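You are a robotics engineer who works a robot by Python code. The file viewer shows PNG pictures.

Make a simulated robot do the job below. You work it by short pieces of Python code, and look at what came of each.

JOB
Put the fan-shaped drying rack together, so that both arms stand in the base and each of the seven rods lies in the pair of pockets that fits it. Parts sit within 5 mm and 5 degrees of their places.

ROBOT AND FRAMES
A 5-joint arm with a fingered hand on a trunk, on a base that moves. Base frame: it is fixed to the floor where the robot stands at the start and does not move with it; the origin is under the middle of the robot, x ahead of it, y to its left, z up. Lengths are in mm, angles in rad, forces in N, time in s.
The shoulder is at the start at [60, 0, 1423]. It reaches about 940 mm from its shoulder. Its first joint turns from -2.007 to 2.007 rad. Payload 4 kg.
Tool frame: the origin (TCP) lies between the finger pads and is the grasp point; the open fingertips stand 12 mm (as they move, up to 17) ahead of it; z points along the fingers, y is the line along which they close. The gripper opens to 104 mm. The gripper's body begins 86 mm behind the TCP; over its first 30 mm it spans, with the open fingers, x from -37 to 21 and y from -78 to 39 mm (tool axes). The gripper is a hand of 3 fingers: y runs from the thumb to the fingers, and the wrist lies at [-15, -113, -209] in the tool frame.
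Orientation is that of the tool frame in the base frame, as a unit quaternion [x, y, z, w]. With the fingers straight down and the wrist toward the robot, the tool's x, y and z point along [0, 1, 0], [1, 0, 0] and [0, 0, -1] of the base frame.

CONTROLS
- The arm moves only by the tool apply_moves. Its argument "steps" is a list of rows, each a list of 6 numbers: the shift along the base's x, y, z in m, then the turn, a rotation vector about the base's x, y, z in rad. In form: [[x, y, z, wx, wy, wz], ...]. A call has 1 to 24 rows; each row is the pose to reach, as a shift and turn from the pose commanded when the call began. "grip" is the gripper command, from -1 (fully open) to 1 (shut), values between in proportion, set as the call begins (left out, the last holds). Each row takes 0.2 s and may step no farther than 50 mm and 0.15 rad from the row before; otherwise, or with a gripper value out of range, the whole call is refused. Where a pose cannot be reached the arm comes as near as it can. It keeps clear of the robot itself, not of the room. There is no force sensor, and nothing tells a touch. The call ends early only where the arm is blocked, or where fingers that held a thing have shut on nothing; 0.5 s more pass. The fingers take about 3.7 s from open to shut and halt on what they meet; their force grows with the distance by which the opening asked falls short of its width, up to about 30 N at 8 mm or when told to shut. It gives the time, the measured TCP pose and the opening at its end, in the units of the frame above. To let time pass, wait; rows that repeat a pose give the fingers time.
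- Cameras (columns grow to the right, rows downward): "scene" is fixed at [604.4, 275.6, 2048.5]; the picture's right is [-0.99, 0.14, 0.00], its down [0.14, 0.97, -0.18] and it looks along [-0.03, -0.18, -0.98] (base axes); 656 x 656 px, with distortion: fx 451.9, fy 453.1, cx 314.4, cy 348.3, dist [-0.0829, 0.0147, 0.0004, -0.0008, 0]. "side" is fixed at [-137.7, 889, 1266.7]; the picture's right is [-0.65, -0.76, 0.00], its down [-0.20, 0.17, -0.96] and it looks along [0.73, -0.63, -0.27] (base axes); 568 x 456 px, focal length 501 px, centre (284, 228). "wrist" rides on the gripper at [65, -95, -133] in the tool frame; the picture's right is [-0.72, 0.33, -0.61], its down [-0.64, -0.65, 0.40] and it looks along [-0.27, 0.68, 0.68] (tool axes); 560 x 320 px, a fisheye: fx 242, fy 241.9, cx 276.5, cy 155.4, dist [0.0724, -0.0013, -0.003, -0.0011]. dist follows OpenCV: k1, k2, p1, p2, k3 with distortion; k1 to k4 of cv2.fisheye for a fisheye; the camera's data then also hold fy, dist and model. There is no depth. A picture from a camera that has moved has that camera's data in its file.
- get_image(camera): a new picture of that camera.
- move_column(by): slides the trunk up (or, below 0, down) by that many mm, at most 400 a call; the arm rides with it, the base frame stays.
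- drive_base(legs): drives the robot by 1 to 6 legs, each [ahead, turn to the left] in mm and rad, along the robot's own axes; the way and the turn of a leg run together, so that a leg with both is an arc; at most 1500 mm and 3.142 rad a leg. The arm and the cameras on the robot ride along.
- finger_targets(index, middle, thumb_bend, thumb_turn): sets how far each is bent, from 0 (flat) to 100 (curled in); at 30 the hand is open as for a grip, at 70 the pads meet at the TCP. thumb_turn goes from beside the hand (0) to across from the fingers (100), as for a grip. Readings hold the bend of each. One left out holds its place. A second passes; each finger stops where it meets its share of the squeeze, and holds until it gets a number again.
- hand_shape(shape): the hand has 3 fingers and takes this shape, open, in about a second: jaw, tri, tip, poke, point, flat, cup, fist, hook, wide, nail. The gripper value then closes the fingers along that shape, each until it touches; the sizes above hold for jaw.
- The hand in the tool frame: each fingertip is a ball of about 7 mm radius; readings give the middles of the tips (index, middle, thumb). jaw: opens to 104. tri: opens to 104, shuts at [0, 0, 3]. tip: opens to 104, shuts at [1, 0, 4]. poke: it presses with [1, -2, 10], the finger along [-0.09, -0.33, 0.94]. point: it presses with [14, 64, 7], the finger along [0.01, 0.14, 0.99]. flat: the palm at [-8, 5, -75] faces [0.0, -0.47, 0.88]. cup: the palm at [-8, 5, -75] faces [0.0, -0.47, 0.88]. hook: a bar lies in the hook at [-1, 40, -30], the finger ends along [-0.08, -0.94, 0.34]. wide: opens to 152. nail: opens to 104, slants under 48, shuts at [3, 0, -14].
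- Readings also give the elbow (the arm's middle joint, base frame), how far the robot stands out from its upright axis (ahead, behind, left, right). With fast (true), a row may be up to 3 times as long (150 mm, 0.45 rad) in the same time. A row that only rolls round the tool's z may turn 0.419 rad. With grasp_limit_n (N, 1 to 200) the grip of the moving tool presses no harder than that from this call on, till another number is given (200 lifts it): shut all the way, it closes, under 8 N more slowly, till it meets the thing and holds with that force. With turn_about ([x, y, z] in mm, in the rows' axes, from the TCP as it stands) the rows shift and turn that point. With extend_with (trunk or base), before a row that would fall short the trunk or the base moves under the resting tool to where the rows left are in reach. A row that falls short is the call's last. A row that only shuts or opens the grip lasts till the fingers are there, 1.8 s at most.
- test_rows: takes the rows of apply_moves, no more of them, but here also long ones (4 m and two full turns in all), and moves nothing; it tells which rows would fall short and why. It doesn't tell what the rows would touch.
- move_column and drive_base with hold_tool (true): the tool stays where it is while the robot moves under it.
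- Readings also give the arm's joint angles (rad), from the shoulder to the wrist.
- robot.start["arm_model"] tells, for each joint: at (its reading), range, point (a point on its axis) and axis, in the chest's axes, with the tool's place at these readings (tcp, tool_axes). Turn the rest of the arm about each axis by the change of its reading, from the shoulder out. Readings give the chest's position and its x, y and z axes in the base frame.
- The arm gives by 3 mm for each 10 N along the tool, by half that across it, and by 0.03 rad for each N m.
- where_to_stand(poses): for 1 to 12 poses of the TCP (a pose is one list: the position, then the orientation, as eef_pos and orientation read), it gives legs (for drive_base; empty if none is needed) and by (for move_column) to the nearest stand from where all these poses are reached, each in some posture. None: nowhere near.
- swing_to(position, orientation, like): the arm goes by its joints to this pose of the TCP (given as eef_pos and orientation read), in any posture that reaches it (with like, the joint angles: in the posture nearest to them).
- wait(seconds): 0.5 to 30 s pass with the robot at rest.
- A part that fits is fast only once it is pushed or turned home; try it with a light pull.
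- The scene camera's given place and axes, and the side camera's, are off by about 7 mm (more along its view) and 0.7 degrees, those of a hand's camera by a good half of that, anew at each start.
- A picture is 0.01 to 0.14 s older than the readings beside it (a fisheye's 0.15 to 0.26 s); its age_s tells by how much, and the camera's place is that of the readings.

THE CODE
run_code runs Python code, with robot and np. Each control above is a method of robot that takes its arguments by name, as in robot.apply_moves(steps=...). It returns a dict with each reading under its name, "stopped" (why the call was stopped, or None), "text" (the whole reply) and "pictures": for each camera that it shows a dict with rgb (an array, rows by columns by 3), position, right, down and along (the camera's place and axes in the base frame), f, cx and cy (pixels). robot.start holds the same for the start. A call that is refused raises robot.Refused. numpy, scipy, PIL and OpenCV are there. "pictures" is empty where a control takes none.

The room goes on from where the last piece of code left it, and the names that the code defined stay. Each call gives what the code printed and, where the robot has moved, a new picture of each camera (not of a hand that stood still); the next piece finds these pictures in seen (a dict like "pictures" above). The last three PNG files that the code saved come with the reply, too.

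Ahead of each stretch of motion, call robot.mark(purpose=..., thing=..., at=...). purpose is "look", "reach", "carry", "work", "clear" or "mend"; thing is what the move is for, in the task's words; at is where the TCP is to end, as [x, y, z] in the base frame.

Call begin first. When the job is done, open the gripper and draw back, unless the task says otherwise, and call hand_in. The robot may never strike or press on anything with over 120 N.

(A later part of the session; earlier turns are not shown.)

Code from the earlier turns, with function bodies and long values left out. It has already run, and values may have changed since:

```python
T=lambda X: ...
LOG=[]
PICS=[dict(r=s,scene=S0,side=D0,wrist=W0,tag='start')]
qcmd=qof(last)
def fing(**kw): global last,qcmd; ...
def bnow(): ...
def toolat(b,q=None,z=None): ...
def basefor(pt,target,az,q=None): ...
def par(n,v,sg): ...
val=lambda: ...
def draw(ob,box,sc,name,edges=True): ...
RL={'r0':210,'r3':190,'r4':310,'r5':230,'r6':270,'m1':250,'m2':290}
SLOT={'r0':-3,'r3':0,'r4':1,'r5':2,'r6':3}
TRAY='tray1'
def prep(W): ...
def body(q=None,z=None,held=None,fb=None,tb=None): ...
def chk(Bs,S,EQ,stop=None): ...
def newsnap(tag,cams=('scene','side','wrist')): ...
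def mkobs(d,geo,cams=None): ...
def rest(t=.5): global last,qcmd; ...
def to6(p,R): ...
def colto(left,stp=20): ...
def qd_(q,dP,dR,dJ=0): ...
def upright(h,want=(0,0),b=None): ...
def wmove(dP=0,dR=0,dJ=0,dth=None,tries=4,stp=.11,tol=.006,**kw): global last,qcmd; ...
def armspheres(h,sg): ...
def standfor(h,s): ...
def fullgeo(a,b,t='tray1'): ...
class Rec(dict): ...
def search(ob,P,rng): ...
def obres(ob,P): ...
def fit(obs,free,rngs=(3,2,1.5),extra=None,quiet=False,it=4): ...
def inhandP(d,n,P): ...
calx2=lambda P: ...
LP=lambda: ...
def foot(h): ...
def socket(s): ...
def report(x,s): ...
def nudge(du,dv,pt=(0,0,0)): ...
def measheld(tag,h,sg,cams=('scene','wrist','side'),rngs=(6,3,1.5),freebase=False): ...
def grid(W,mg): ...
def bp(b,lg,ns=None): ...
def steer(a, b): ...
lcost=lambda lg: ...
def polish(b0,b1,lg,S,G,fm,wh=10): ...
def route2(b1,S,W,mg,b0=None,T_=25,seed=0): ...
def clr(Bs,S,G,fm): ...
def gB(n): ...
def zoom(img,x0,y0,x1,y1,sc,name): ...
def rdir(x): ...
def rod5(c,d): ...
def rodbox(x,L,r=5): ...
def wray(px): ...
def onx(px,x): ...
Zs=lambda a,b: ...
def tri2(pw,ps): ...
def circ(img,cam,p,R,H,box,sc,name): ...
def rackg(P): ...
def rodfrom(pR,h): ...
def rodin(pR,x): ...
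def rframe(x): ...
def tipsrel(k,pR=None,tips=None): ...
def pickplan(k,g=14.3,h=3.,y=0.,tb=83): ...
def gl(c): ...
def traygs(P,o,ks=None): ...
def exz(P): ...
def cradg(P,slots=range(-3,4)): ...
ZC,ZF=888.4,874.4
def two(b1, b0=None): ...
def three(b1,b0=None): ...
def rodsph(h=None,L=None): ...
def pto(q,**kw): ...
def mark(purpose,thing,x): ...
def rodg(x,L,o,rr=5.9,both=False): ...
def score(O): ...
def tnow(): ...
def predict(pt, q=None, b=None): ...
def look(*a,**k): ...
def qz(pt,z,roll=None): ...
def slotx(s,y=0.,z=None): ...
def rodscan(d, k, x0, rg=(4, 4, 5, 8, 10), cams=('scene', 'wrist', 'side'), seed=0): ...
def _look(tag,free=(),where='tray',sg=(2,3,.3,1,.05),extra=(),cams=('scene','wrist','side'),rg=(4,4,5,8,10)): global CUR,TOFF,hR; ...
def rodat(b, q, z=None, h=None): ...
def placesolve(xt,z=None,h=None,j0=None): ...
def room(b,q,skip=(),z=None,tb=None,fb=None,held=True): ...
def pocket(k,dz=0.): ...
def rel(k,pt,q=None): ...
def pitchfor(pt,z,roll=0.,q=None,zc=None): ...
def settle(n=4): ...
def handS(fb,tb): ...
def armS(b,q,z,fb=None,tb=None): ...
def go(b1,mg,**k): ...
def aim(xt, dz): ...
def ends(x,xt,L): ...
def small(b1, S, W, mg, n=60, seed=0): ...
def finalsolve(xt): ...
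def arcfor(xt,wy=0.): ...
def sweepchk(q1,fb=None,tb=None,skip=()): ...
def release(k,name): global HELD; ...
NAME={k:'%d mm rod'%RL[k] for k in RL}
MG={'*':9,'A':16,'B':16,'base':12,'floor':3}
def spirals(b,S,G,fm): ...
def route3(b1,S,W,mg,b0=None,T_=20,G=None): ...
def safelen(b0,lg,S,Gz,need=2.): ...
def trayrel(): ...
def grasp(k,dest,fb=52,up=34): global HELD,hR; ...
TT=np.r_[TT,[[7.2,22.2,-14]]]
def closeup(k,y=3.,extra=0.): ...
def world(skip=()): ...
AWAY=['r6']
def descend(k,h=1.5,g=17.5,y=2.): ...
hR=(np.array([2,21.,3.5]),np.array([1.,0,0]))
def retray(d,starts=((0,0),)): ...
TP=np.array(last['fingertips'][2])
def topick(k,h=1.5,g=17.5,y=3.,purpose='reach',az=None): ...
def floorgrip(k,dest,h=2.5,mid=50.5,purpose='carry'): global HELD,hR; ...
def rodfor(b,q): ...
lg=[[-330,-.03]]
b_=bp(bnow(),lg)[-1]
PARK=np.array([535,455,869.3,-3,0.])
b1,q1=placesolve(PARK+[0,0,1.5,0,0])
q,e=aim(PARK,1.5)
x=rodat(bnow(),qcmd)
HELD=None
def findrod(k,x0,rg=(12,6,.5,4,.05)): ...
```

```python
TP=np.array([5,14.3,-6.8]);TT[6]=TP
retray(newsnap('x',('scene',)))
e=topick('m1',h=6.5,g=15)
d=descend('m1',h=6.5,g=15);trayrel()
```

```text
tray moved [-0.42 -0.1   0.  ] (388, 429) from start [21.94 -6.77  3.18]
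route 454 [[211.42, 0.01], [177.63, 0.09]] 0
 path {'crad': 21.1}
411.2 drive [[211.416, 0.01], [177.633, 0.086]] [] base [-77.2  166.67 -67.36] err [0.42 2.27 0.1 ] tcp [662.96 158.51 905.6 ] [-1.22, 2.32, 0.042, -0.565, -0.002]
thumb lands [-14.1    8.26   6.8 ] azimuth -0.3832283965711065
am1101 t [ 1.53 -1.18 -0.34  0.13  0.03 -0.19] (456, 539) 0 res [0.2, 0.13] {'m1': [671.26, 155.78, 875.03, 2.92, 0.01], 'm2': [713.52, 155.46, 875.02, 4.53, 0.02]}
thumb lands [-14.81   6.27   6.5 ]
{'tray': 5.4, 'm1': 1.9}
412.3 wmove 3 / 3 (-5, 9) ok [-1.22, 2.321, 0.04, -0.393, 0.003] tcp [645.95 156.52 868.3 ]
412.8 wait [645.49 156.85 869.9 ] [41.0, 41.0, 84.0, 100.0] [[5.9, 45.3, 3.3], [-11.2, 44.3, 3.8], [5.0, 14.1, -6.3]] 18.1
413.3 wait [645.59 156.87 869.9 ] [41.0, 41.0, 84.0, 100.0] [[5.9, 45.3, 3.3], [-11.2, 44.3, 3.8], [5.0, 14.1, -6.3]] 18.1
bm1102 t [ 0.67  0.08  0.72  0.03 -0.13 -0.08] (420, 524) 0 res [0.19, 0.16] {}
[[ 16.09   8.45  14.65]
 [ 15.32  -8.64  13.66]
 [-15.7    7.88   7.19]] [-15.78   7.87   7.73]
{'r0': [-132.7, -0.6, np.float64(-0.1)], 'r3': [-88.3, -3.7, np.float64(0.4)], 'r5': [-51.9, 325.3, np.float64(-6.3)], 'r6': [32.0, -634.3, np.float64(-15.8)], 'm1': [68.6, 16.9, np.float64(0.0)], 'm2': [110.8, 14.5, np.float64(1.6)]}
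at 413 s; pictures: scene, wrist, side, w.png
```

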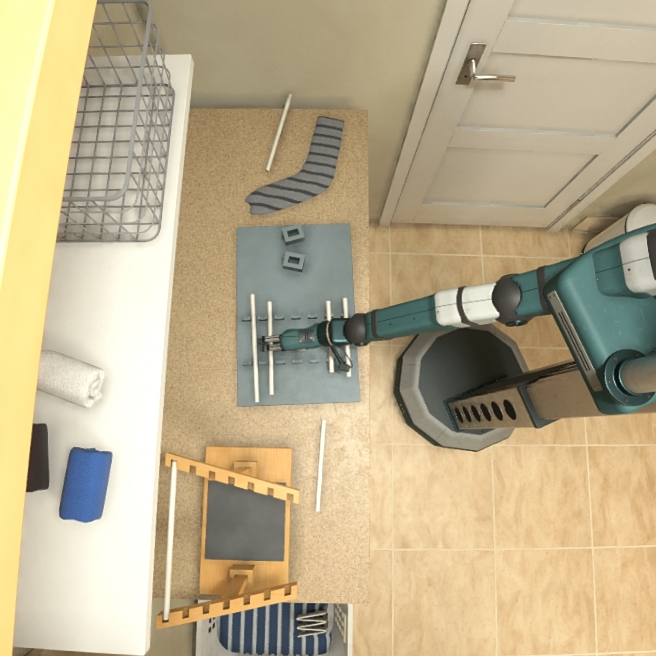

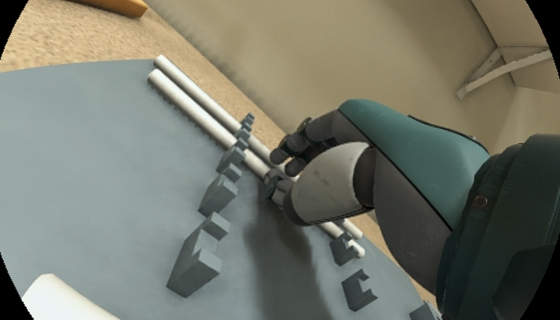

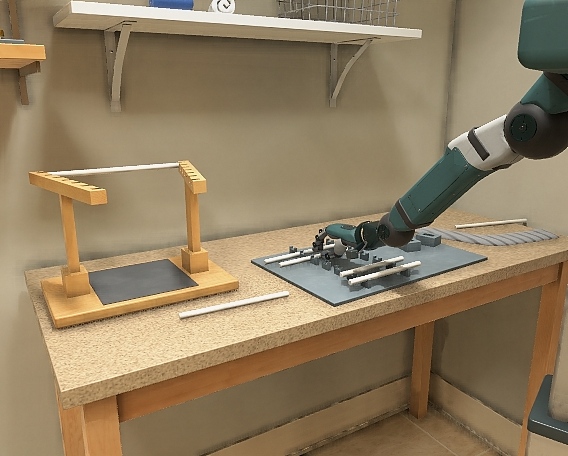

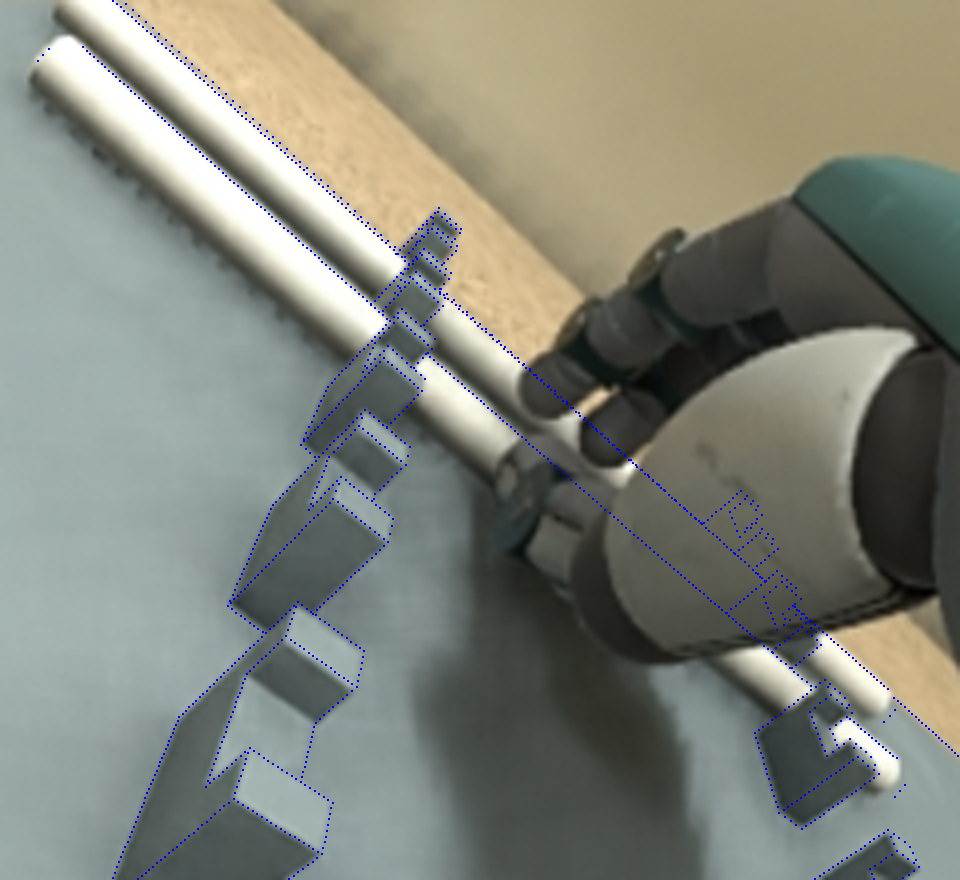

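```python
def floorgrip(k,dest,h=2.5,mid=50.5,purpose='carry',back=0.):
    global HELD,hR
    x=val()[k];pto(qz(TP,x[2]+h));closeup(k,extra=-.3-back)
    fing(index=52,middle=mid);HELD=k;hR=(np.array([rodin(toolat(bnow()),x)[0][0],20.,3.]),np.array([1,-.02,0]));assert last['width']>4.6
    mark(purpose,NAME[k],dest);pto(pitchfor(hR[0],ZC+32,qcmd[4]+.02),stp=.05);settle();retray(newsnap('x',('scene',)))
    d=look('f'+k+str(len(PICS)));print(tipsrel(k,tnow()));draw(d['O'][1],(60,20,400,280),3,'w.png');return d
xt=slotx(0,0);d=floorgrip('m1',xt,h=2.6,back=4.)
```

```text
413.9 wmove 1 / 1 (-5, 9) ok [-1.22, 2.318, 0.045, -0.372, 0.003] tcp [644.38 158.09 865.1 ]
thumb at [-18.03   7.89   2.71] [5.0, 14.1, -6.3]
415.1 fing {'index': 52, 'middle': 50.5} None [53.0, 51.0, 82.0, 100.0] [[5.6, 30.1, 2.8], [-11.1, 31.9, 4.2], [4.6, 12.0, -8.3]] 6.2
416.3 wmove 5 / 5 (-5, 9) ok [-1.22, 2.321, 0.038, -0.579, 0.021] tcp [665.89 160.41 910.9 ]
416.8 wait [665.69 160.38 910.8 ] [53.0, 51.0, 81.0, 100.0] [[5.6, 30.1, 2.8], [-10.5, 32.1, 4.0], [4.2, 12.5, -7.3]] 6.1
tray moved [-0.25 -0.04  0.08] (252, 281) from start [21.69 -6.81  3.26]
fm1104 t [ 0.83 -0.12 -0.02 -0.02 -0.05 -0.02] (353, 431) 74 res [0.17, 0.14] {'m1': [683.42, 157.6, 922.54, 3.73, 0.29]}
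 in hand [-2.66 21.4   1.61] [-1.74 -0.29] [[5.6, 30.1, 2.8], [-10.5, 32.1, 4.0], [4.2, 12.5, -7.3]]
[[  7.55   7.99   4.96]
 [  9.43  -8.17   5.11]
 [-12.38   7.17   0.98]]
at 417 s; pictures: scene, wrist, side, w.png
```

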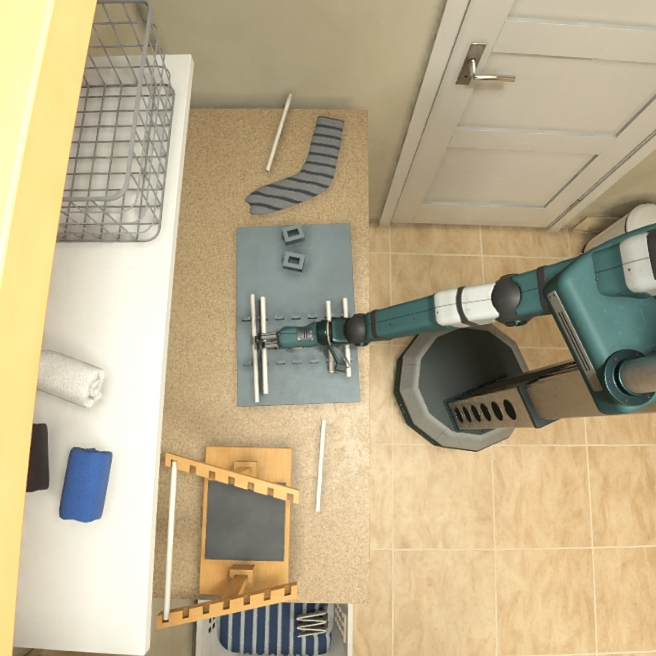

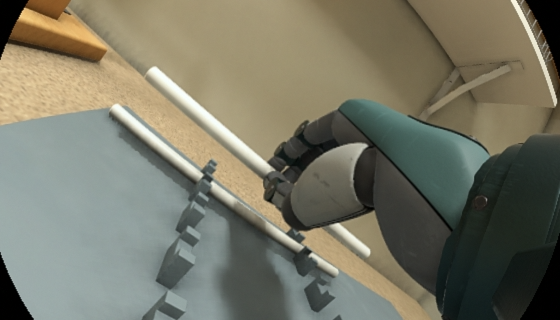

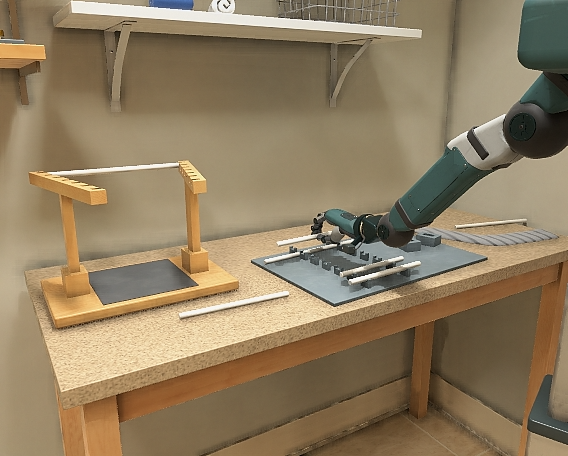

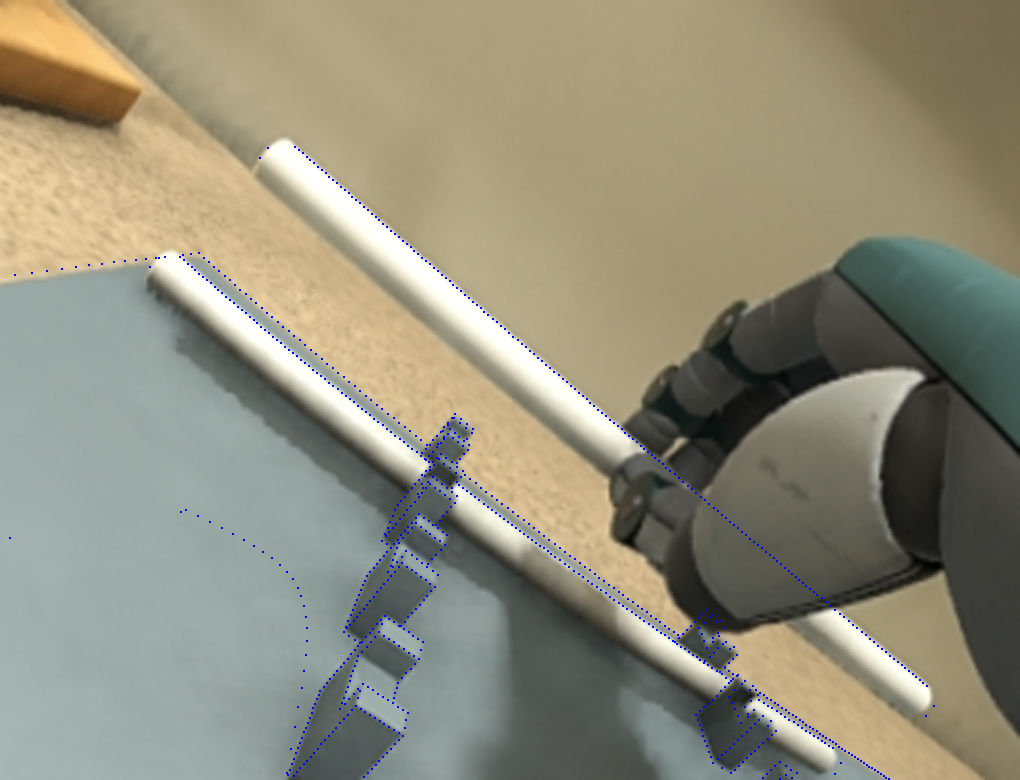

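```python
xt=slotx(0,28)
b1,q1=placesolve(xt+[1,0,4,0,0]);go(b1,MG);assert last['width']>4.6
q,e=aim(xt,4);e=rframe(xt)@e[:3];print(e)
if abs(e[0]-1)>1.5: v=rframe(xt)[0]*(1-e[0]);nudge(v[0],v[1],hR[0])
pto(aim(xt,14)[0]);settle()
d=look('k9');q,e=aim(xt,4);f=rframe(xt)@e[:3];print(e,f,sweepchk(q))
if abs(f[0]-.7)<2.2 and abs(e[3])<1.3:
    pto(aim(xt,3)[0],stp=.06);mark('clear',NAME['m1'],T(last['eef_pos'])+[0,0,30])
    fing(index=41,middle=41);HELD=None;par('m1',slotx(0,28+f[1]),[2,3,.3,1,.05]);SLOT['m1']=0
    rest(.5);d=look('k10',['m1']);trayrel();print(tipsrel('m1',tnow()))
```

```text
route 771 [[72.1, 0.42], [-226.92, -0.01], [97.55, -0.42]] 0
 path {'crad': 21.1}
429.8 drive [[72.097, 0.42], [-226.915, -0.015], [97.552, -0.42]] [] base [-147.41  186.22  -68.16] err [0.27 0.86 0.05] tcp [596.74 167.37 910.  ] [-1.222, 2.325, 0.033, -0.579, 0.023]
[1.04 2.89 4.  ]
430.6 wmove 1 / 1 (-8, 8) ok [-1.22, 2.33, 0.023, -0.485, 0.016] tcp [588.5  165.71 891.6 ]
431.1 wait [588.58 165.83 891.3 ] [53.0, 51.0, 81.0, 100.0] [[5.6, 30.1, 2.8], [-10.5, 32.1, 4.0], [4.2, 12.5, -7.3]] 6.1
k9 t [-0.49  1.04  0.21  0.09 -0.07  0.08] (312, 392) 74 res [0.18, 0.19] {'m1': [606.35, 164.89, 901.71, 3.18, 0.08]}
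 in hand [-2.23 21.88  2.06] [-1.77 -0.24] [[5.6, 30.1, 2.8], [-10.5, 32.1, 4.0], [4.2, 12.5, -7.3]]
[0.66 1.41 4.   0.24 0.  ] [0.73 1.37 4.  ] {'table': 19.4, 'tray': 15.1, 'crad': -0.6, 'r0': 32.2, 'r3': 12.7, 'r5': 59.2}
431.7 wmove 1 / 1 (-11, 9) ok [-1.22, 2.321, 0.038, -0.45, 0.016] tcp [583.75 166.25 880.7 ]
432.9 fing {'index': 41, 'middle': 41} None [41.0, 41.0, 82.0, 100.0] [[5.2, 45.5, 4.3], [-9.7, 44.1, 4.0], [4.6, 13.1, -7.2]] 18.7
433.4 wait [583.94 166.28 881.  ] [41.0, 41.0, 82.0, 100.0] [[5.2, 45.5, 4.3], [-10.0, 45.4, 3.1], [3.8, 13.6, -7.5]] 17.8
k10 t [-0.66  0.67  1.02  0.01 -0.09  0.2 ] (327, 443) 0 res [0.23, 0.2] {'m1': [602.77, 165.69, 888.79, 4.65, 0.0]}
{'r0': [-132.7, -0.6, np.float64(-0.1)], 'r3': [-88.3, -3.7, np.float64(0.4)], 'r5': [-51.2, 325.4, np.float64(-6.4)], 'r6': [31.3, -634.3, np.float64(-15.9)], 'm1': [1.0, 30.3, np.float64(1.7)], 'm2': [110.8, 14.5, np.float64(1.6)]}
[[ 20.69   5.57  14.55]
 [ 19.14  -9.58  15.27]
 [-12.45   6.04   6.77]]
at 433 s; pictures: scene, wrist, side
```

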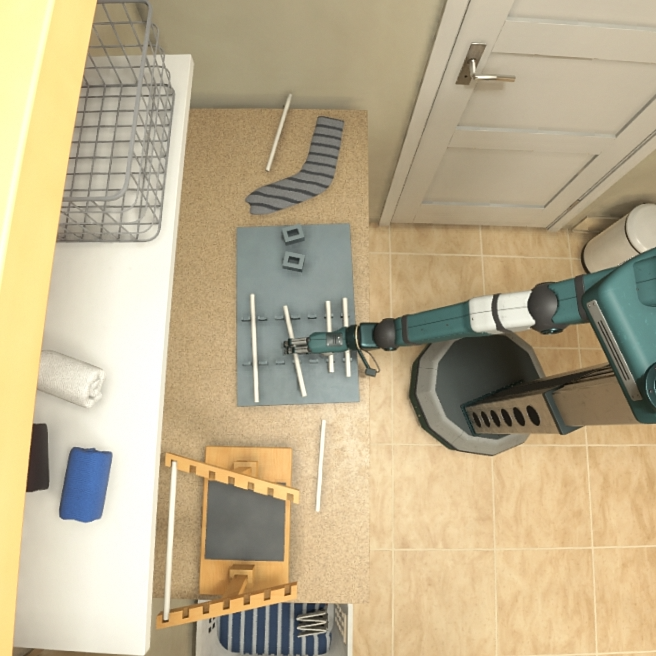

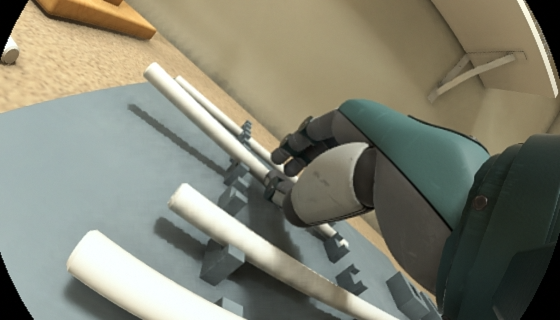

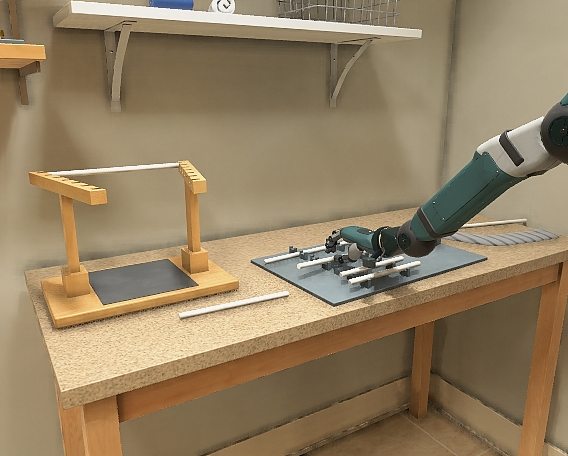

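```python
import inspect,time
d=newsnap('c0')
P=val()
for k in RL: print(k,RL[k],P[k])
print(P[TRAY],bnow(),qcmd,last['bend'])
print(d.keys())
```

```text
r0 210 [470.87 127.91 888.53   2.87   0.02]
r3 190 [515.36 127.04 888.52   3.41   0.01]
r4 310 [ 841.23  593.56 1098.39   -0.34    0.01]
r5 230 [535.26 457.67 869.3   -3.39  -0.  ]
r6 270 [ 667.6 -496.5  868.6  -12.9    0. ]
m1 250 [602.77 165.69 888.79   4.65   0.  ]
m2 290 [713.24 155.57 875.02   4.6    0.02]
[603.32 135.35 868.4    0.     0.     2.98] [-147.02  185.07  -68.13] [-1.22  2.33  0.03 -0.45  0.02] [41.0, 41.0, 82.0, 100.0]
dict_keys(['r', 'tag', 'ch', 'scene', 'side', 'wrist'])
at 433 s; pictures: none, as the robot has not moved
```

```python
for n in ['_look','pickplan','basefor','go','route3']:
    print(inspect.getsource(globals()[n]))
zoom(d['scene']['rgb'],200,260,400,460,5,'a.png')
zoom(d['wrist']['rgb'],0,0,560,320,2,'b.png')
zoom(d['side']['rgb'],0,0,568,456,2,'c.png')
```

```text
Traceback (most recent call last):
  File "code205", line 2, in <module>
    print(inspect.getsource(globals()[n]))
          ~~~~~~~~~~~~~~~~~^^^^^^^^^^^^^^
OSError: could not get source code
at 433 s; pictures: none, as the robot has not moved
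```

```python
zoom(d['scene']['rgb'],200,260,400,460,5,'a.png')
zoom(d['wrist']['rgb'],0,0,560,320,2,'b.png')
zoom(d['side']['rgb'],0,0,568,456,2,'c.png')
```

```text
at 433 s; pictures: a.png, b.png, c.png
```

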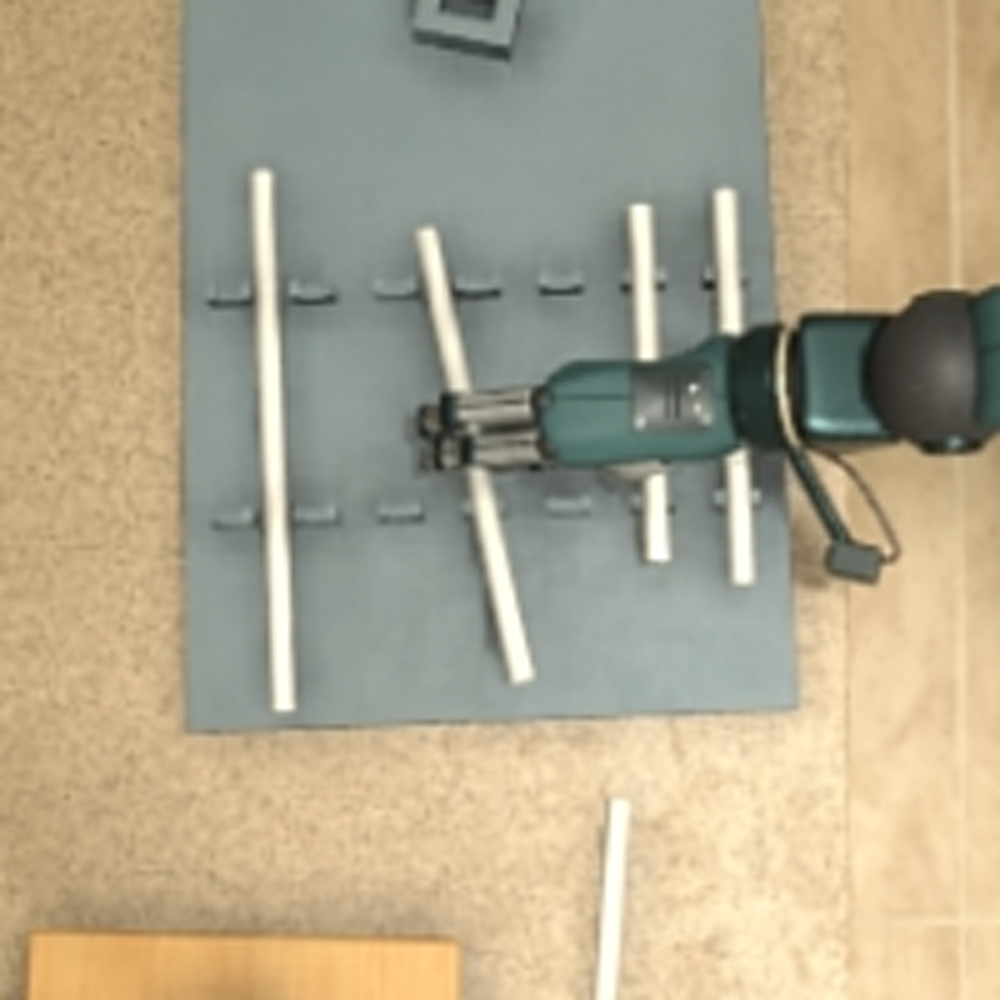

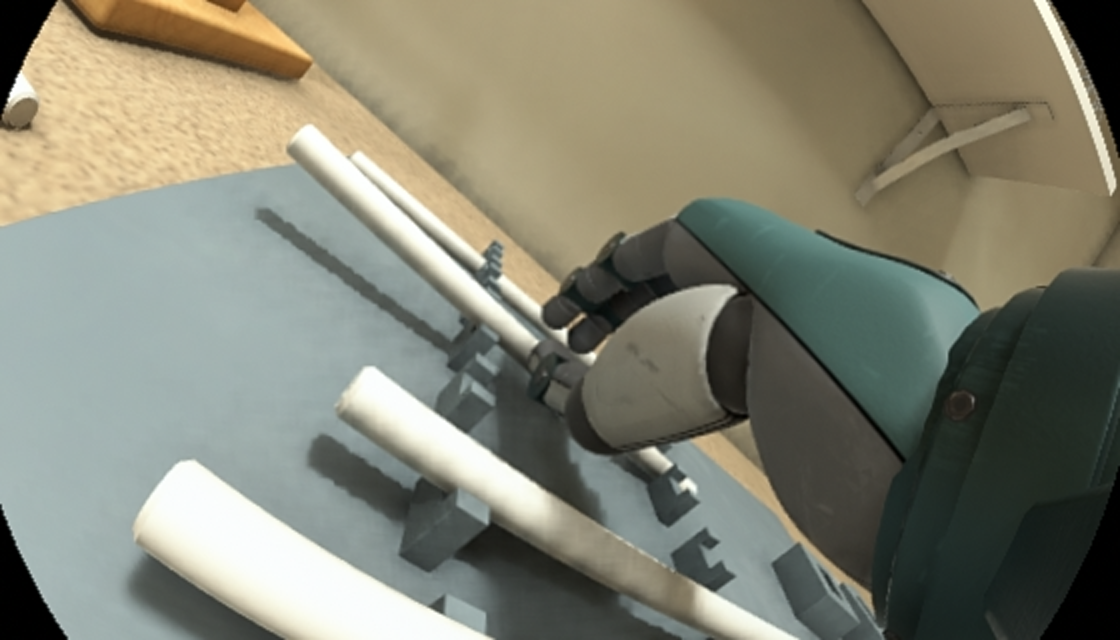

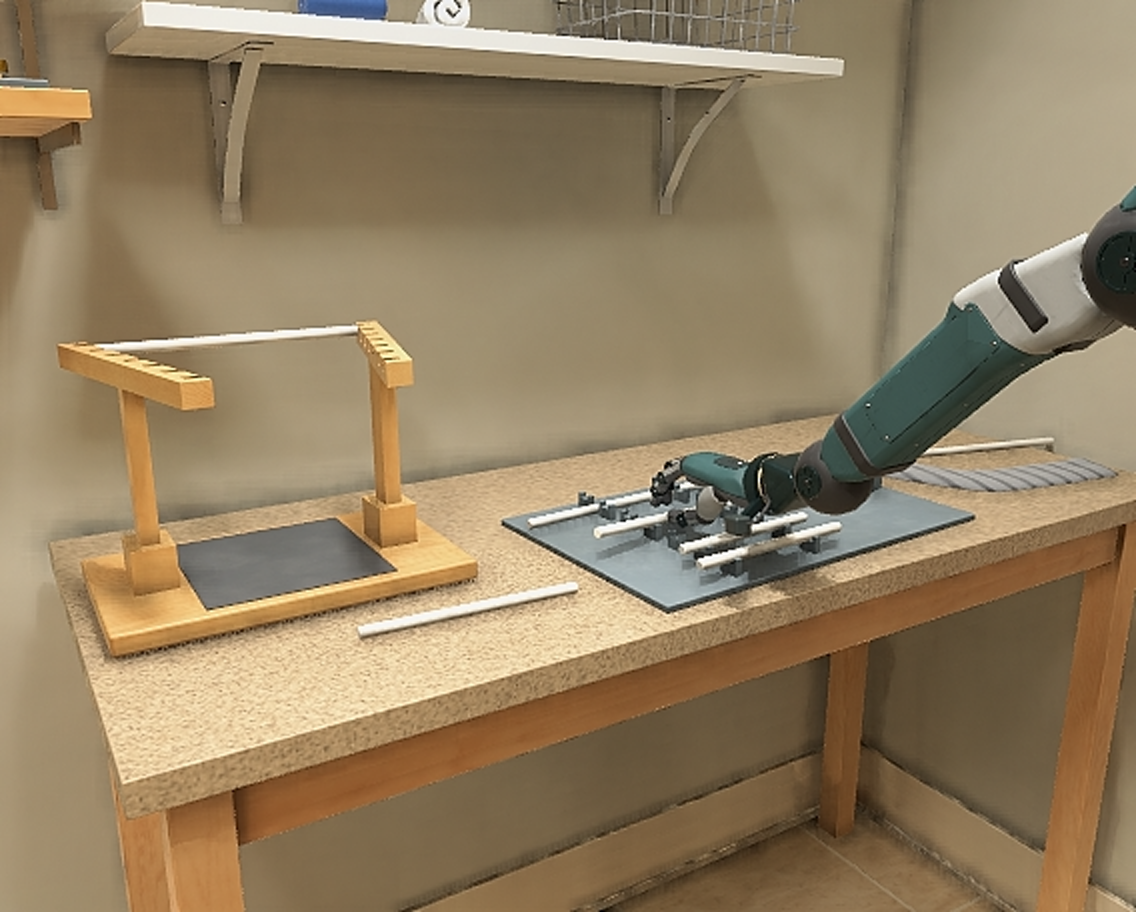

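```python
x,s=rodscan(d,'m1',np.array([606,168,886,12,5.]),(8,8,8,5,5));print(x,s)
par('m1',x,[2,3,2,1,1])
d=look('c1',['m1'],sg=(2,3,2,1,1))
print(val()['m1'],tipsrel('m1',tnow()))
draw(d['O'][1],(60,20,400,280),3,'w.png');draw(d['O'][0],(200,260,400,460),5,'s.png')
trayrel()
for h,g in ((6.5,15),(2.6,13.5),(2.6,18)):
    qp,t,tg=pickplan('m2',g=g,h=h,y=3);b=basefor(t,tg,val()['m2'][3]-.6,qp);print(h,g,b,room(b,qp))
```

```text
[607.19 164.42 885.54  13.15   5.83] 66.45013733319375
c1 t [-0.66  0.68  1.02  0.02 -0.09  0.2 ] (348, 506) 0 res [0.21, 0.18] {'m1': [607.33, 164.76, 886.58, 13.22, 5.57]}
[607.33 164.76 886.58  13.22   5.57] [[ 17.07   6.    16.25]
 [ 13.29  -8.61  18.4 ]
 [-15.62  10.61   7.98]]
{'r0': [-132.7, -0.6, np.float64(-0.1)], 'r3': [-88.3, -3.7, np.float64(0.4)], 'r5': [-51.2, 325.4, np.float64(-6.4)], 'r6': [31.3, -634.3, np.float64(-15.9)], 'm1': [5.5, 29.2, np.float64(10.2)], 'm2': [110.8, 14.5, np.float64(1.6)]}
6.5 15 [-34.36 142.46 -65.9 ] {'table': 8.1, 'tray': 3.9, 'crad': 28.9, 'r0': 43.8, 'r3': 26.3, 'm1': 15.5, 'm2': 2.7}
2.6 13.5 [-30.8  142.73 -65.9 ] {'table': 4.4, 'tray': 0.1, 'crad': 27.6, 'r0': 45.8, 'r3': 25.5, 'm1': 16.8, 'm2': 1.2}
2.6 18 [-35.29 142.37 -65.9 ] {'table': 4.4, 'tray': 0.1, 'crad': 27.6, 'r0': 42.7, 'r3': 25.5, 'm1': 12.6, 'm2': 2.5}
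at 433 s; pictures: w.png, s.png
```

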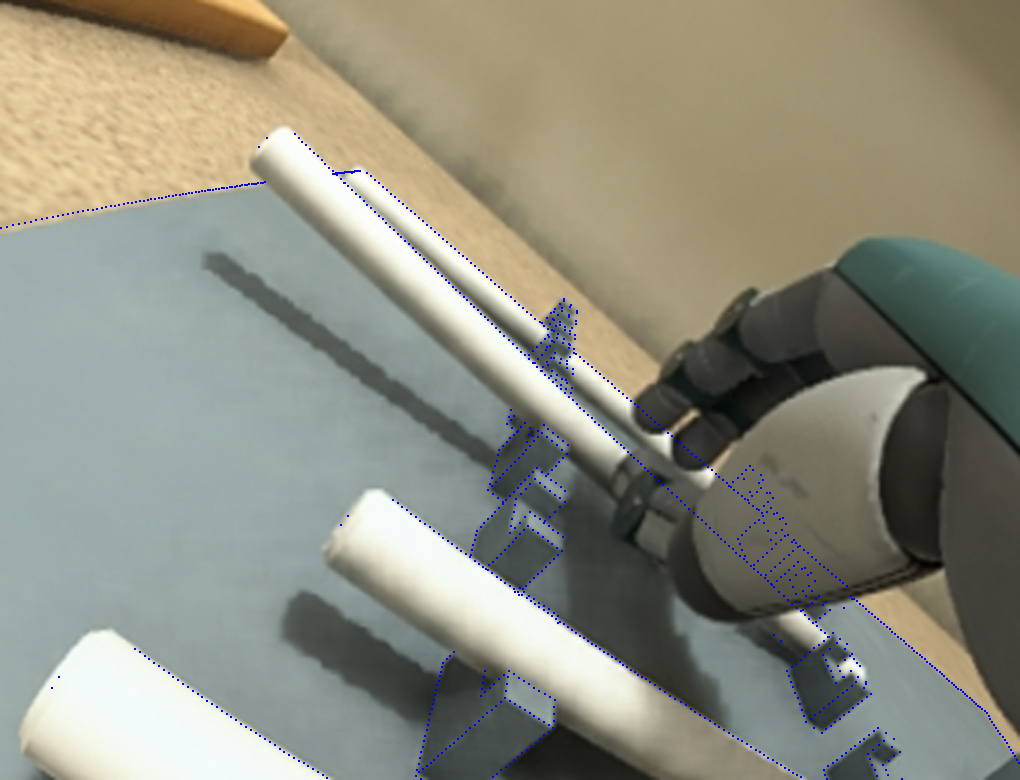

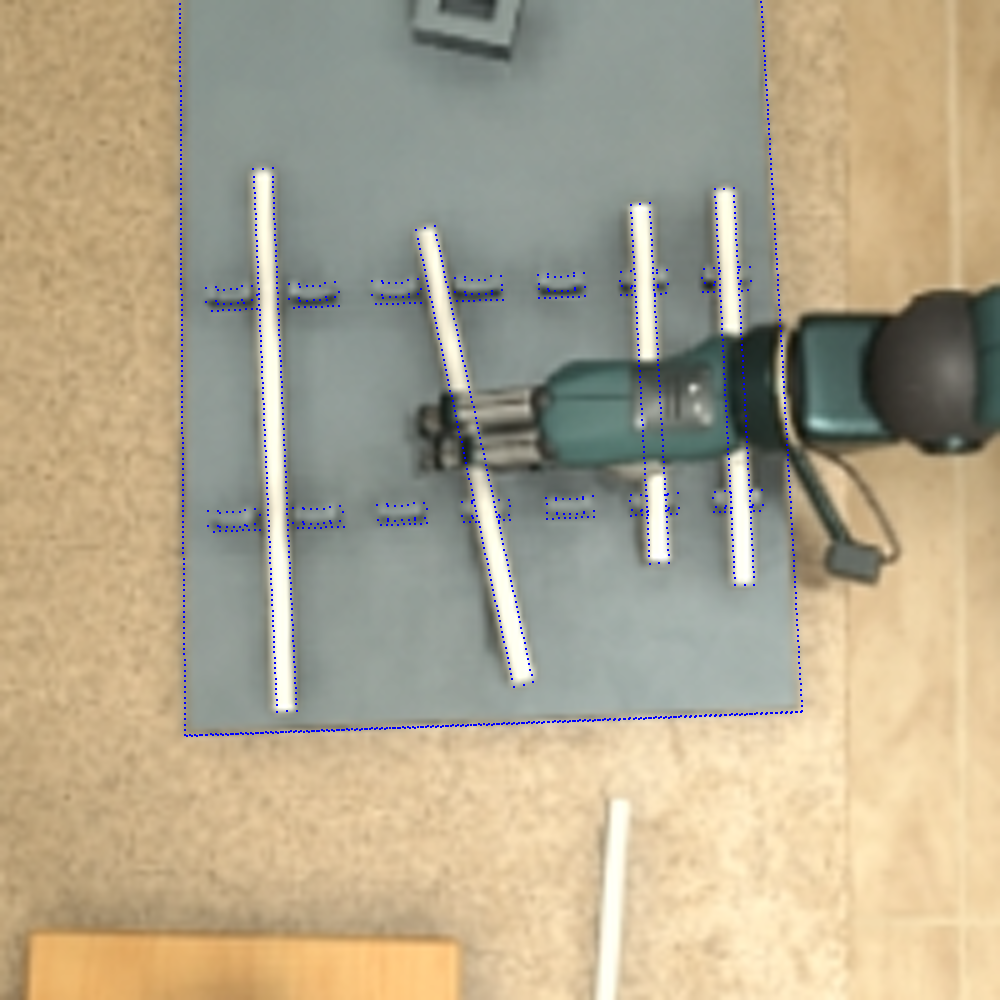

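```python
mark('reach',NAME['m2'],val()['m2'])
q=pitchfor(TP,ZC+32);print(sweepchk(q))
pto(q,stp=.08)
e=topick('m2',h=6.5,g=15)
settle();retray(newsnap('x',('scene',)))
```

```text
{'table': 19.5, 'tray': 15.2, 'crad': 11.3, 'r0': 31.7, 'r3': 12.1, 'm1': 1.9}
434.1 wmove 2 / 2 (-11, 9) ok [-1.22, 2.32, 0.04, -0.574, -0.007] tcp [596.27 164.66 907.5 ]
route 885 [[-197.61, 0.22], [225.39, 0.36], [75.26, -0.54]] 0
 path {'crad': 23.8, 'base': 12.7, 'm1': 10.0}
447.1 drive [[-197.606, 0.22], [225.386, 0.359], [75.261, -0.54]] [] base [-36.04 141.93 -66.15] err [-1.13 -0.5  -0.25] tcp [708.1  150.24 908.3 ] [-1.22, 2.323, 0.037, -0.572, -0.003]
thumb lands [-16.47  -0.34   6.8 ] azimuth -0.852015384241291
447.6 wait [708.03 150.63 908.3 ] [41.0, 41.0, 84.0, 100.0] [[5.2, 45.5, 4.3], [-10.0, 45.4, 3.1], [3.8, 13.6, -7.5]] 17.4
tray moved [ 0.43  0.03 -0.03] (252, 320) from start [22.12 -6.78  3.23]
at 448 s; pictures: scene, wrist, side
```

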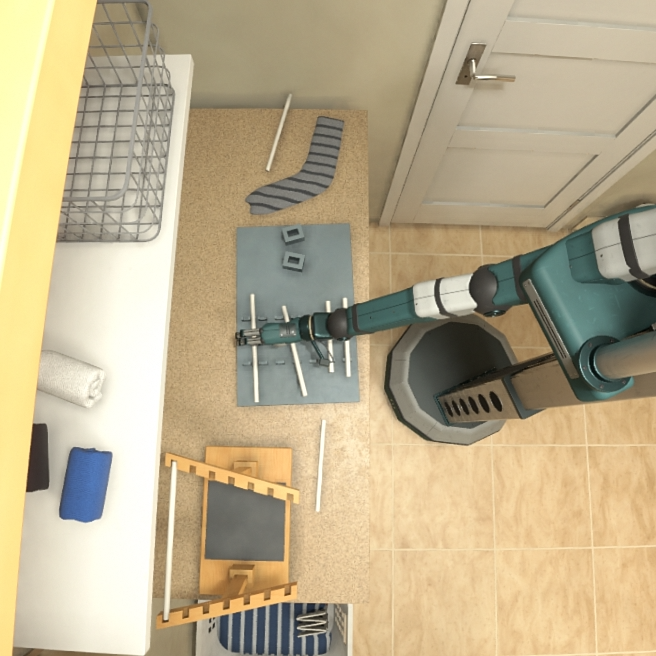

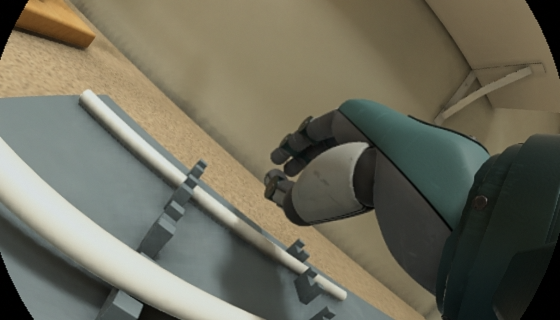

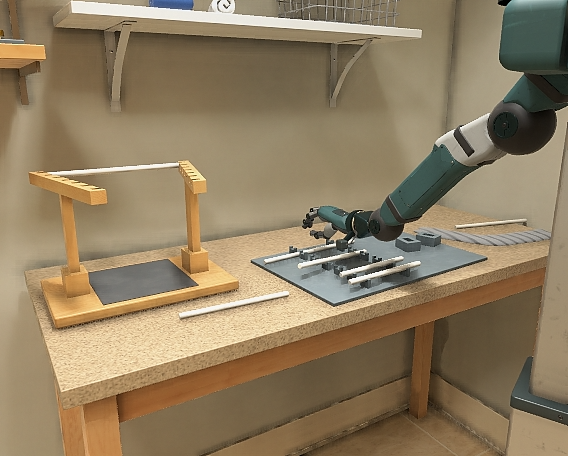

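```python
for r in LOG[-32:]: print(r['time'],r['bend'],r['fingertips'][2],r['width'],T(r['eef_pos']))
print(TP)
```

```text
380.5 [41.0, 41.0, 84.0, 100.0] [6.1, 13.9, -6.8] 17.6 [597.33 133.62 868.  ]
381.0 [41.0, 41.0, 84.0, 100.0] [6.1, 13.9, -6.8] 17.6 [597.44 133.54 868.1 ]
381.7 [41.0, 41.0, 84.0, 100.0] [6.1, 13.9, -6.8] 17.6 [594.7  133.59 863.5 ]
382.6 [41.0, 41.0, 84.0, 100.0] [5.1, 14.1, -7.6] 17.6 [600.29 134.11 865.7 ]
383.8 [52.0, 51.0, 81.0, 100.0] [4.9, 11.8, -7.1] 6.3 [601.95 132.66 865.9 ]
384.7 [53.0, 51.0, 81.0, 100.0] [4.6, 12.3, -5.8] 5.9 [605.   131.34 871.3 ]
385.2 [53.0, 51.0, 81.0, 100.0] [4.6, 12.3, -5.8] 5.9 [605.28 131.48 871.1 ]
386.3 [53.0, 51.0, 81.0, 100.0] [4.6, 12.3, -5.8] 5.9 [623.99 134.16 910.9 ]
386.8 [53.0, 51.0, 81.0, 100.0] [4.6, 12.3, -5.8] 5.9 [623.9  134.14 910.8 ]
397.5 [53.0, 51.0, 81.0, 100.0] [4.6, 12.3, -5.8] 5.9 [537.21 451.98 910.4 ]
398.7 [53.0, 51.0, 81.0, 100.0] [4.6, 12.3, -5.8] 5.9 [514.03 454.25 862.2 ]
399.2 [53.0, 51.0, 81.0, 100.0] [4.6, 12.3, -5.8] 5.9 [513.95 454.13 862.4 ]
400.1 [40.0, 41.0, 84.0, 100.0] [5.0, 15.4, -7.4] 18.0 [513.32 454.84 863.6 ]
401.1 [41.0, 41.0, 84.0, 100.0] [5.0, 14.1, -6.3] 18.1 [536.01 453.1  906.5 ]
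401.6 [41.0, 41.0, 84.0, 100.0] [5.0, 14.1, -6.3] 18.1 [536.19 453.23 906.3 ]
411.2 [41.0, 41.0, 84.0, 100.0] [5.0, 14.1, -6.3] 18.1 [662.96 158.51 905.6 ]
412.3 [41.0, 41.0, 84.0, 100.0] [5.0, 14.1, -6.3] 18.1 [645.95 156.52 868.3 ]
412.8 [41.0, 41.0, 84.0, 100.0] [5.0, 14.1, -6.3] 18.1 [645.49 156.85 869.9 ]
413.3 [41.0, 41.0, 84.0, 100.0] [5.0, 14.1, -6.3] 18.1 [645.59 156.87 869.9 ]
413.9 [41.0, 41.0, 84.0, 100.0] [5.0, 14.1, -6.3] 18.1 [644.38 158.09 865.1 ]
415.1 [53.0, 51.0, 82.0, 100.0] [4.6, 12.0, -8.3] 6.2 [643.9 157.3 865.2]
416.3 [53.0, 51.0, 81.0, 100.0] [4.2, 12.5, -7.3] 6.1 [665.89 160.41 910.9 ]
416.8 [53.0, 51.0, 81.0, 100.0] [4.2, 12.5, -7.3] 6.1 [665.69 160.38 910.8 ]
429.8 [53.0, 51.0, 81.0, 100.0] [4.2, 12.5, -7.3] 6.1 [596.74 167.37 910.  ]
430.6 [53.0, 51.0, 81.0, 100.0] [4.2, 12.5, -7.3] 6.1 [588.5  165.71 891.6 ]
431.1 [53.0, 51.0, 81.0, 100.0] [4.2, 12.5, -7.3] 6.1 [588.58 165.83 891.3 ]
431.7 [53.0, 51.0, 81.0, 100.0] [4.2, 12.5, -7.3] 6.1 [583.75 166.25 880.7 ]
432.9 [41.0, 41.0, 82.0, 100.0] [4.6, 13.1, -7.2] 18.7 [584.12 166.41 881.1 ]
433.4 [41.0, 41.0, 82.0, 100.0] [3.8, 13.6, -7.5] 17.8 [583.94 166.28 881.  ]
434.1 [41.0, 41.0, 84.0, 100.0] [3.8, 13.6, -7.5] 17.4 [596.27 164.66 907.5 ]
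447.1 [41.0, 41.0, 84.0, 100.0] [3.8, 13.6, -7.5] 17.4 [708.1  150.24 908.3 ]
447.6 [41.0, 41.0, 84.0, 100.0] [3.8, 13.6, -7.5] 17.4 [708.03 150.63 908.3 ]
[ 5.  14.3 -6.8]
at 448 s; pictures: none, as the robot has not moved
```

```python
d=descend('m2',h=6.5,g=15);trayrel()
```

```text
am2110 t [-0.13  0.92  0.3  -0.02 -0.23 -0.02] (341, 445) 0 res [0.21, 0.2] {'m2': [713.98, 155.4, 874.98, 4.46, 0.02]}
thumb lands [-18.11   1.31   6.5 ]
448.3 drive [[7.896, 0.011]] [] base [-31.35 132.57 -65.51] err [ 1.52 -2.25  0.  ] tcp [710.58 149.94 906.4 ] [-1.22, 2.323, 0.037, -0.572, -0.003]
thumb lands [-13.66  -0.51   6.5 ]
{'tray': 4.0, 'm2': 0.4}
449.2 wmove 3 / 3 (-5, 8) ok [-1.222, 2.318, 0.047, -0.394, -0.002] tcp [690.02 150.5  867.  ]
449.7 wait [690.21 150.54 867.4 ] [41.0, 41.0, 84.0, 100.0] [[5.2, 45.5, 4.3], [-10.0, 45.4, 3.1], [3.8, 14.5, -7.0]] 17.4
bm2111 t [ 0.61  0.14  0.9   0.01 -0.23 -0.07] (346, 483) 0 res [0.22, 0.18] {}
[[ 18.29   1.86  13.15]
 [ 17.58 -13.34  14.16]
 [-14.17   0.47   7.23]] [-14.25   1.67   6.95]
{'r0': [-132.7, -0.6, np.float64(-0.1)], 'r3': [-88.3, -3.7, np.float64(0.4)], 'r5': [-51.9, 325.4, np.float64(-6.3)], 'r6': [31.3, -634.3, np.float64(-15.8)], 'm1': [5.5, 29.2, np.float64(10.2)], 'm2': [111.1, 14.3, np.float64(1.5)]}
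at 450 s; pictures: scene, wrist, side, w.png
```

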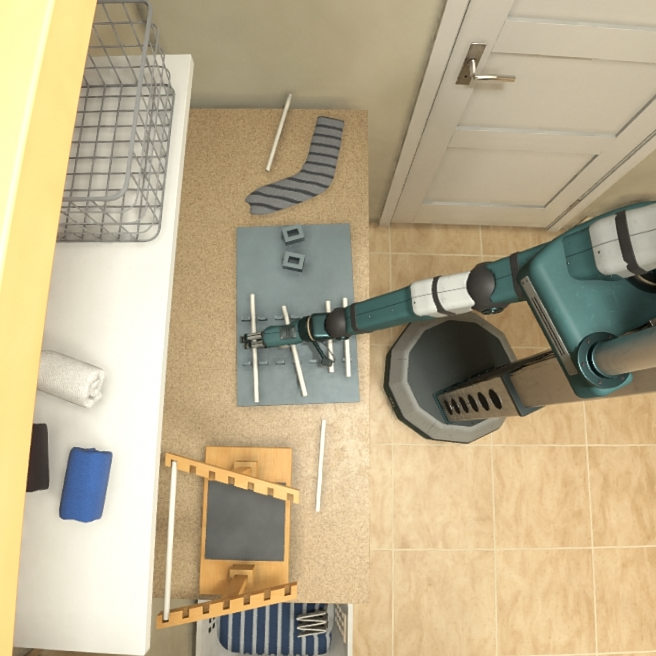

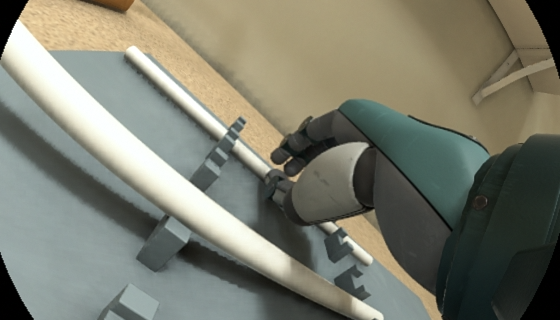

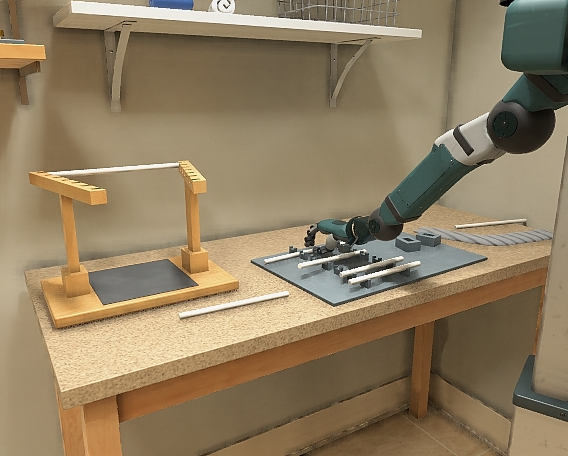

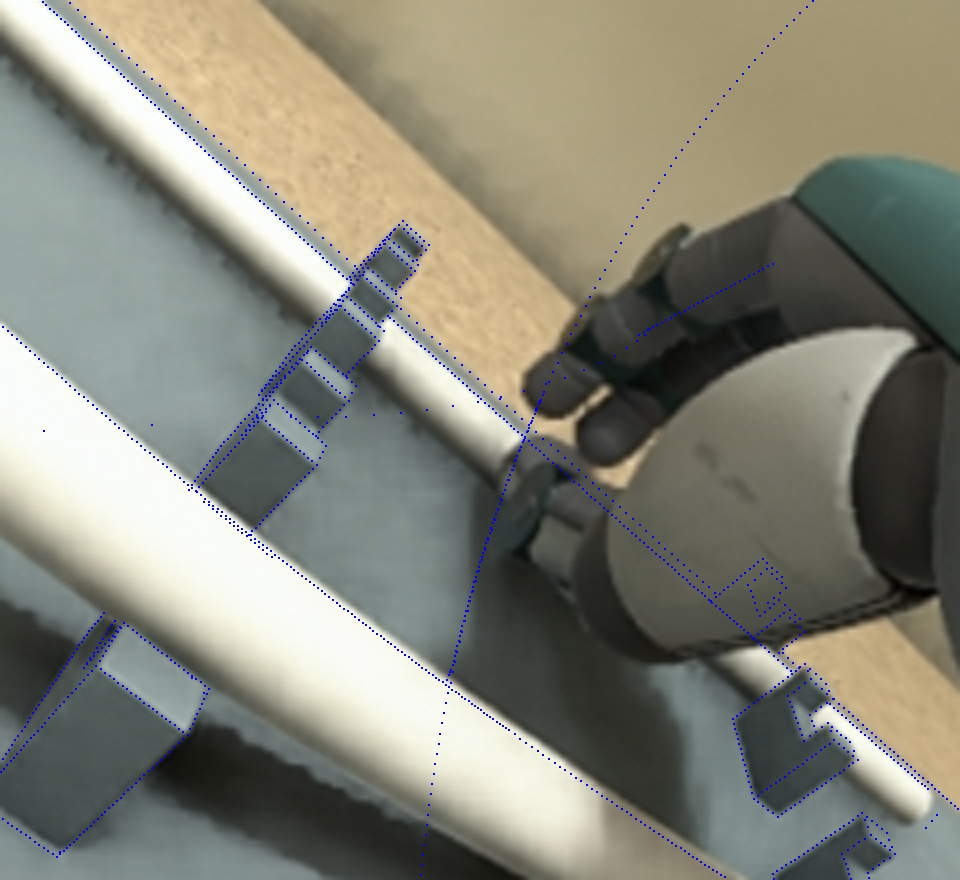

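```python
d=floorgrip('m2',pocket(2),h=2.6,back=1.5);print(hR,val()['m2'],last['width'])
```

```text
450.3 wmove 1 / 1 (-5, 8) ok [-1.222, 2.318, 0.044, -0.37, 0.0] tcp [687.91 149.75 864.2 ]
450.9 drive [[4.737, 0.008]] [] base [-29.01 127.58 -65.08] err [ 2.27 -3.85 -0.  ] tcp [692.2  148.94 864.3 ] [-1.222, 2.318, 0.044, -0.37, 0.0]
thumb at [-12.82  -1.06   2.41] [3.8, 14.5, -7.0]
452.2 fing {'index': 52, 'middle': 50.5} None [52.0, 51.0, 81.0, 100.0] [[5.3, 30.7, 3.7], [-11.5, 32.1, 3.9], [3.4, 12.7, -6.3]] 6.5
453.6 wmove 5 / 5 (-6, 7) ok [-1.222, 2.32, 0.04, -0.585, 0.019] tcp [714.12 154.27 911.9 ]
454.1 wait [714.25 153.48 909.8 ] [50.0, 49.0, 82.0, 100.0] [[5.4, 32.1, 5.2], [-11.8, 34.2, 3.8], [2.9, 13.8, -6.7]] 6.9
454.6 wait [714.25 153.48 909.8 ] [50.0, 49.0, 82.0, 100.0] [[5.4, 32.1, 5.2], [-11.8, 34.2, 3.8], [2.9, 13.8, -6.7]] 6.9
tray moved [0.39 0.1  0.  ] (200, 245) from start [22.51 -6.68  3.23]
fm2113 t [-0.41  0.51  0.02 -0.05 -0.24 -0.  ] (232, 322) 77 res [0.16, 0.2] {'m2': [731.73, 157.09, 923.25, 5.7, 0.76]}
 in hand [ 1.74 23.19  2.8 ] [-1.01 -0.46] [[5.4, 32.1, 5.2], [-11.8, 34.2, 3.8], [2.9, 13.8, -6.7]]
[[  8.33   3.49   4.12]
 [  8.65 -13.74   6.46]
 [-13.31   1.41   0.91]]
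(array([ 1.74, 23.19,  2.8 ]), array([ 1.  , -0.02, -0.01])) [731.73 157.09 923.25   5.7    0.76] 6.9
at 455 s; pictures: scene, wrist, side, w.png
```

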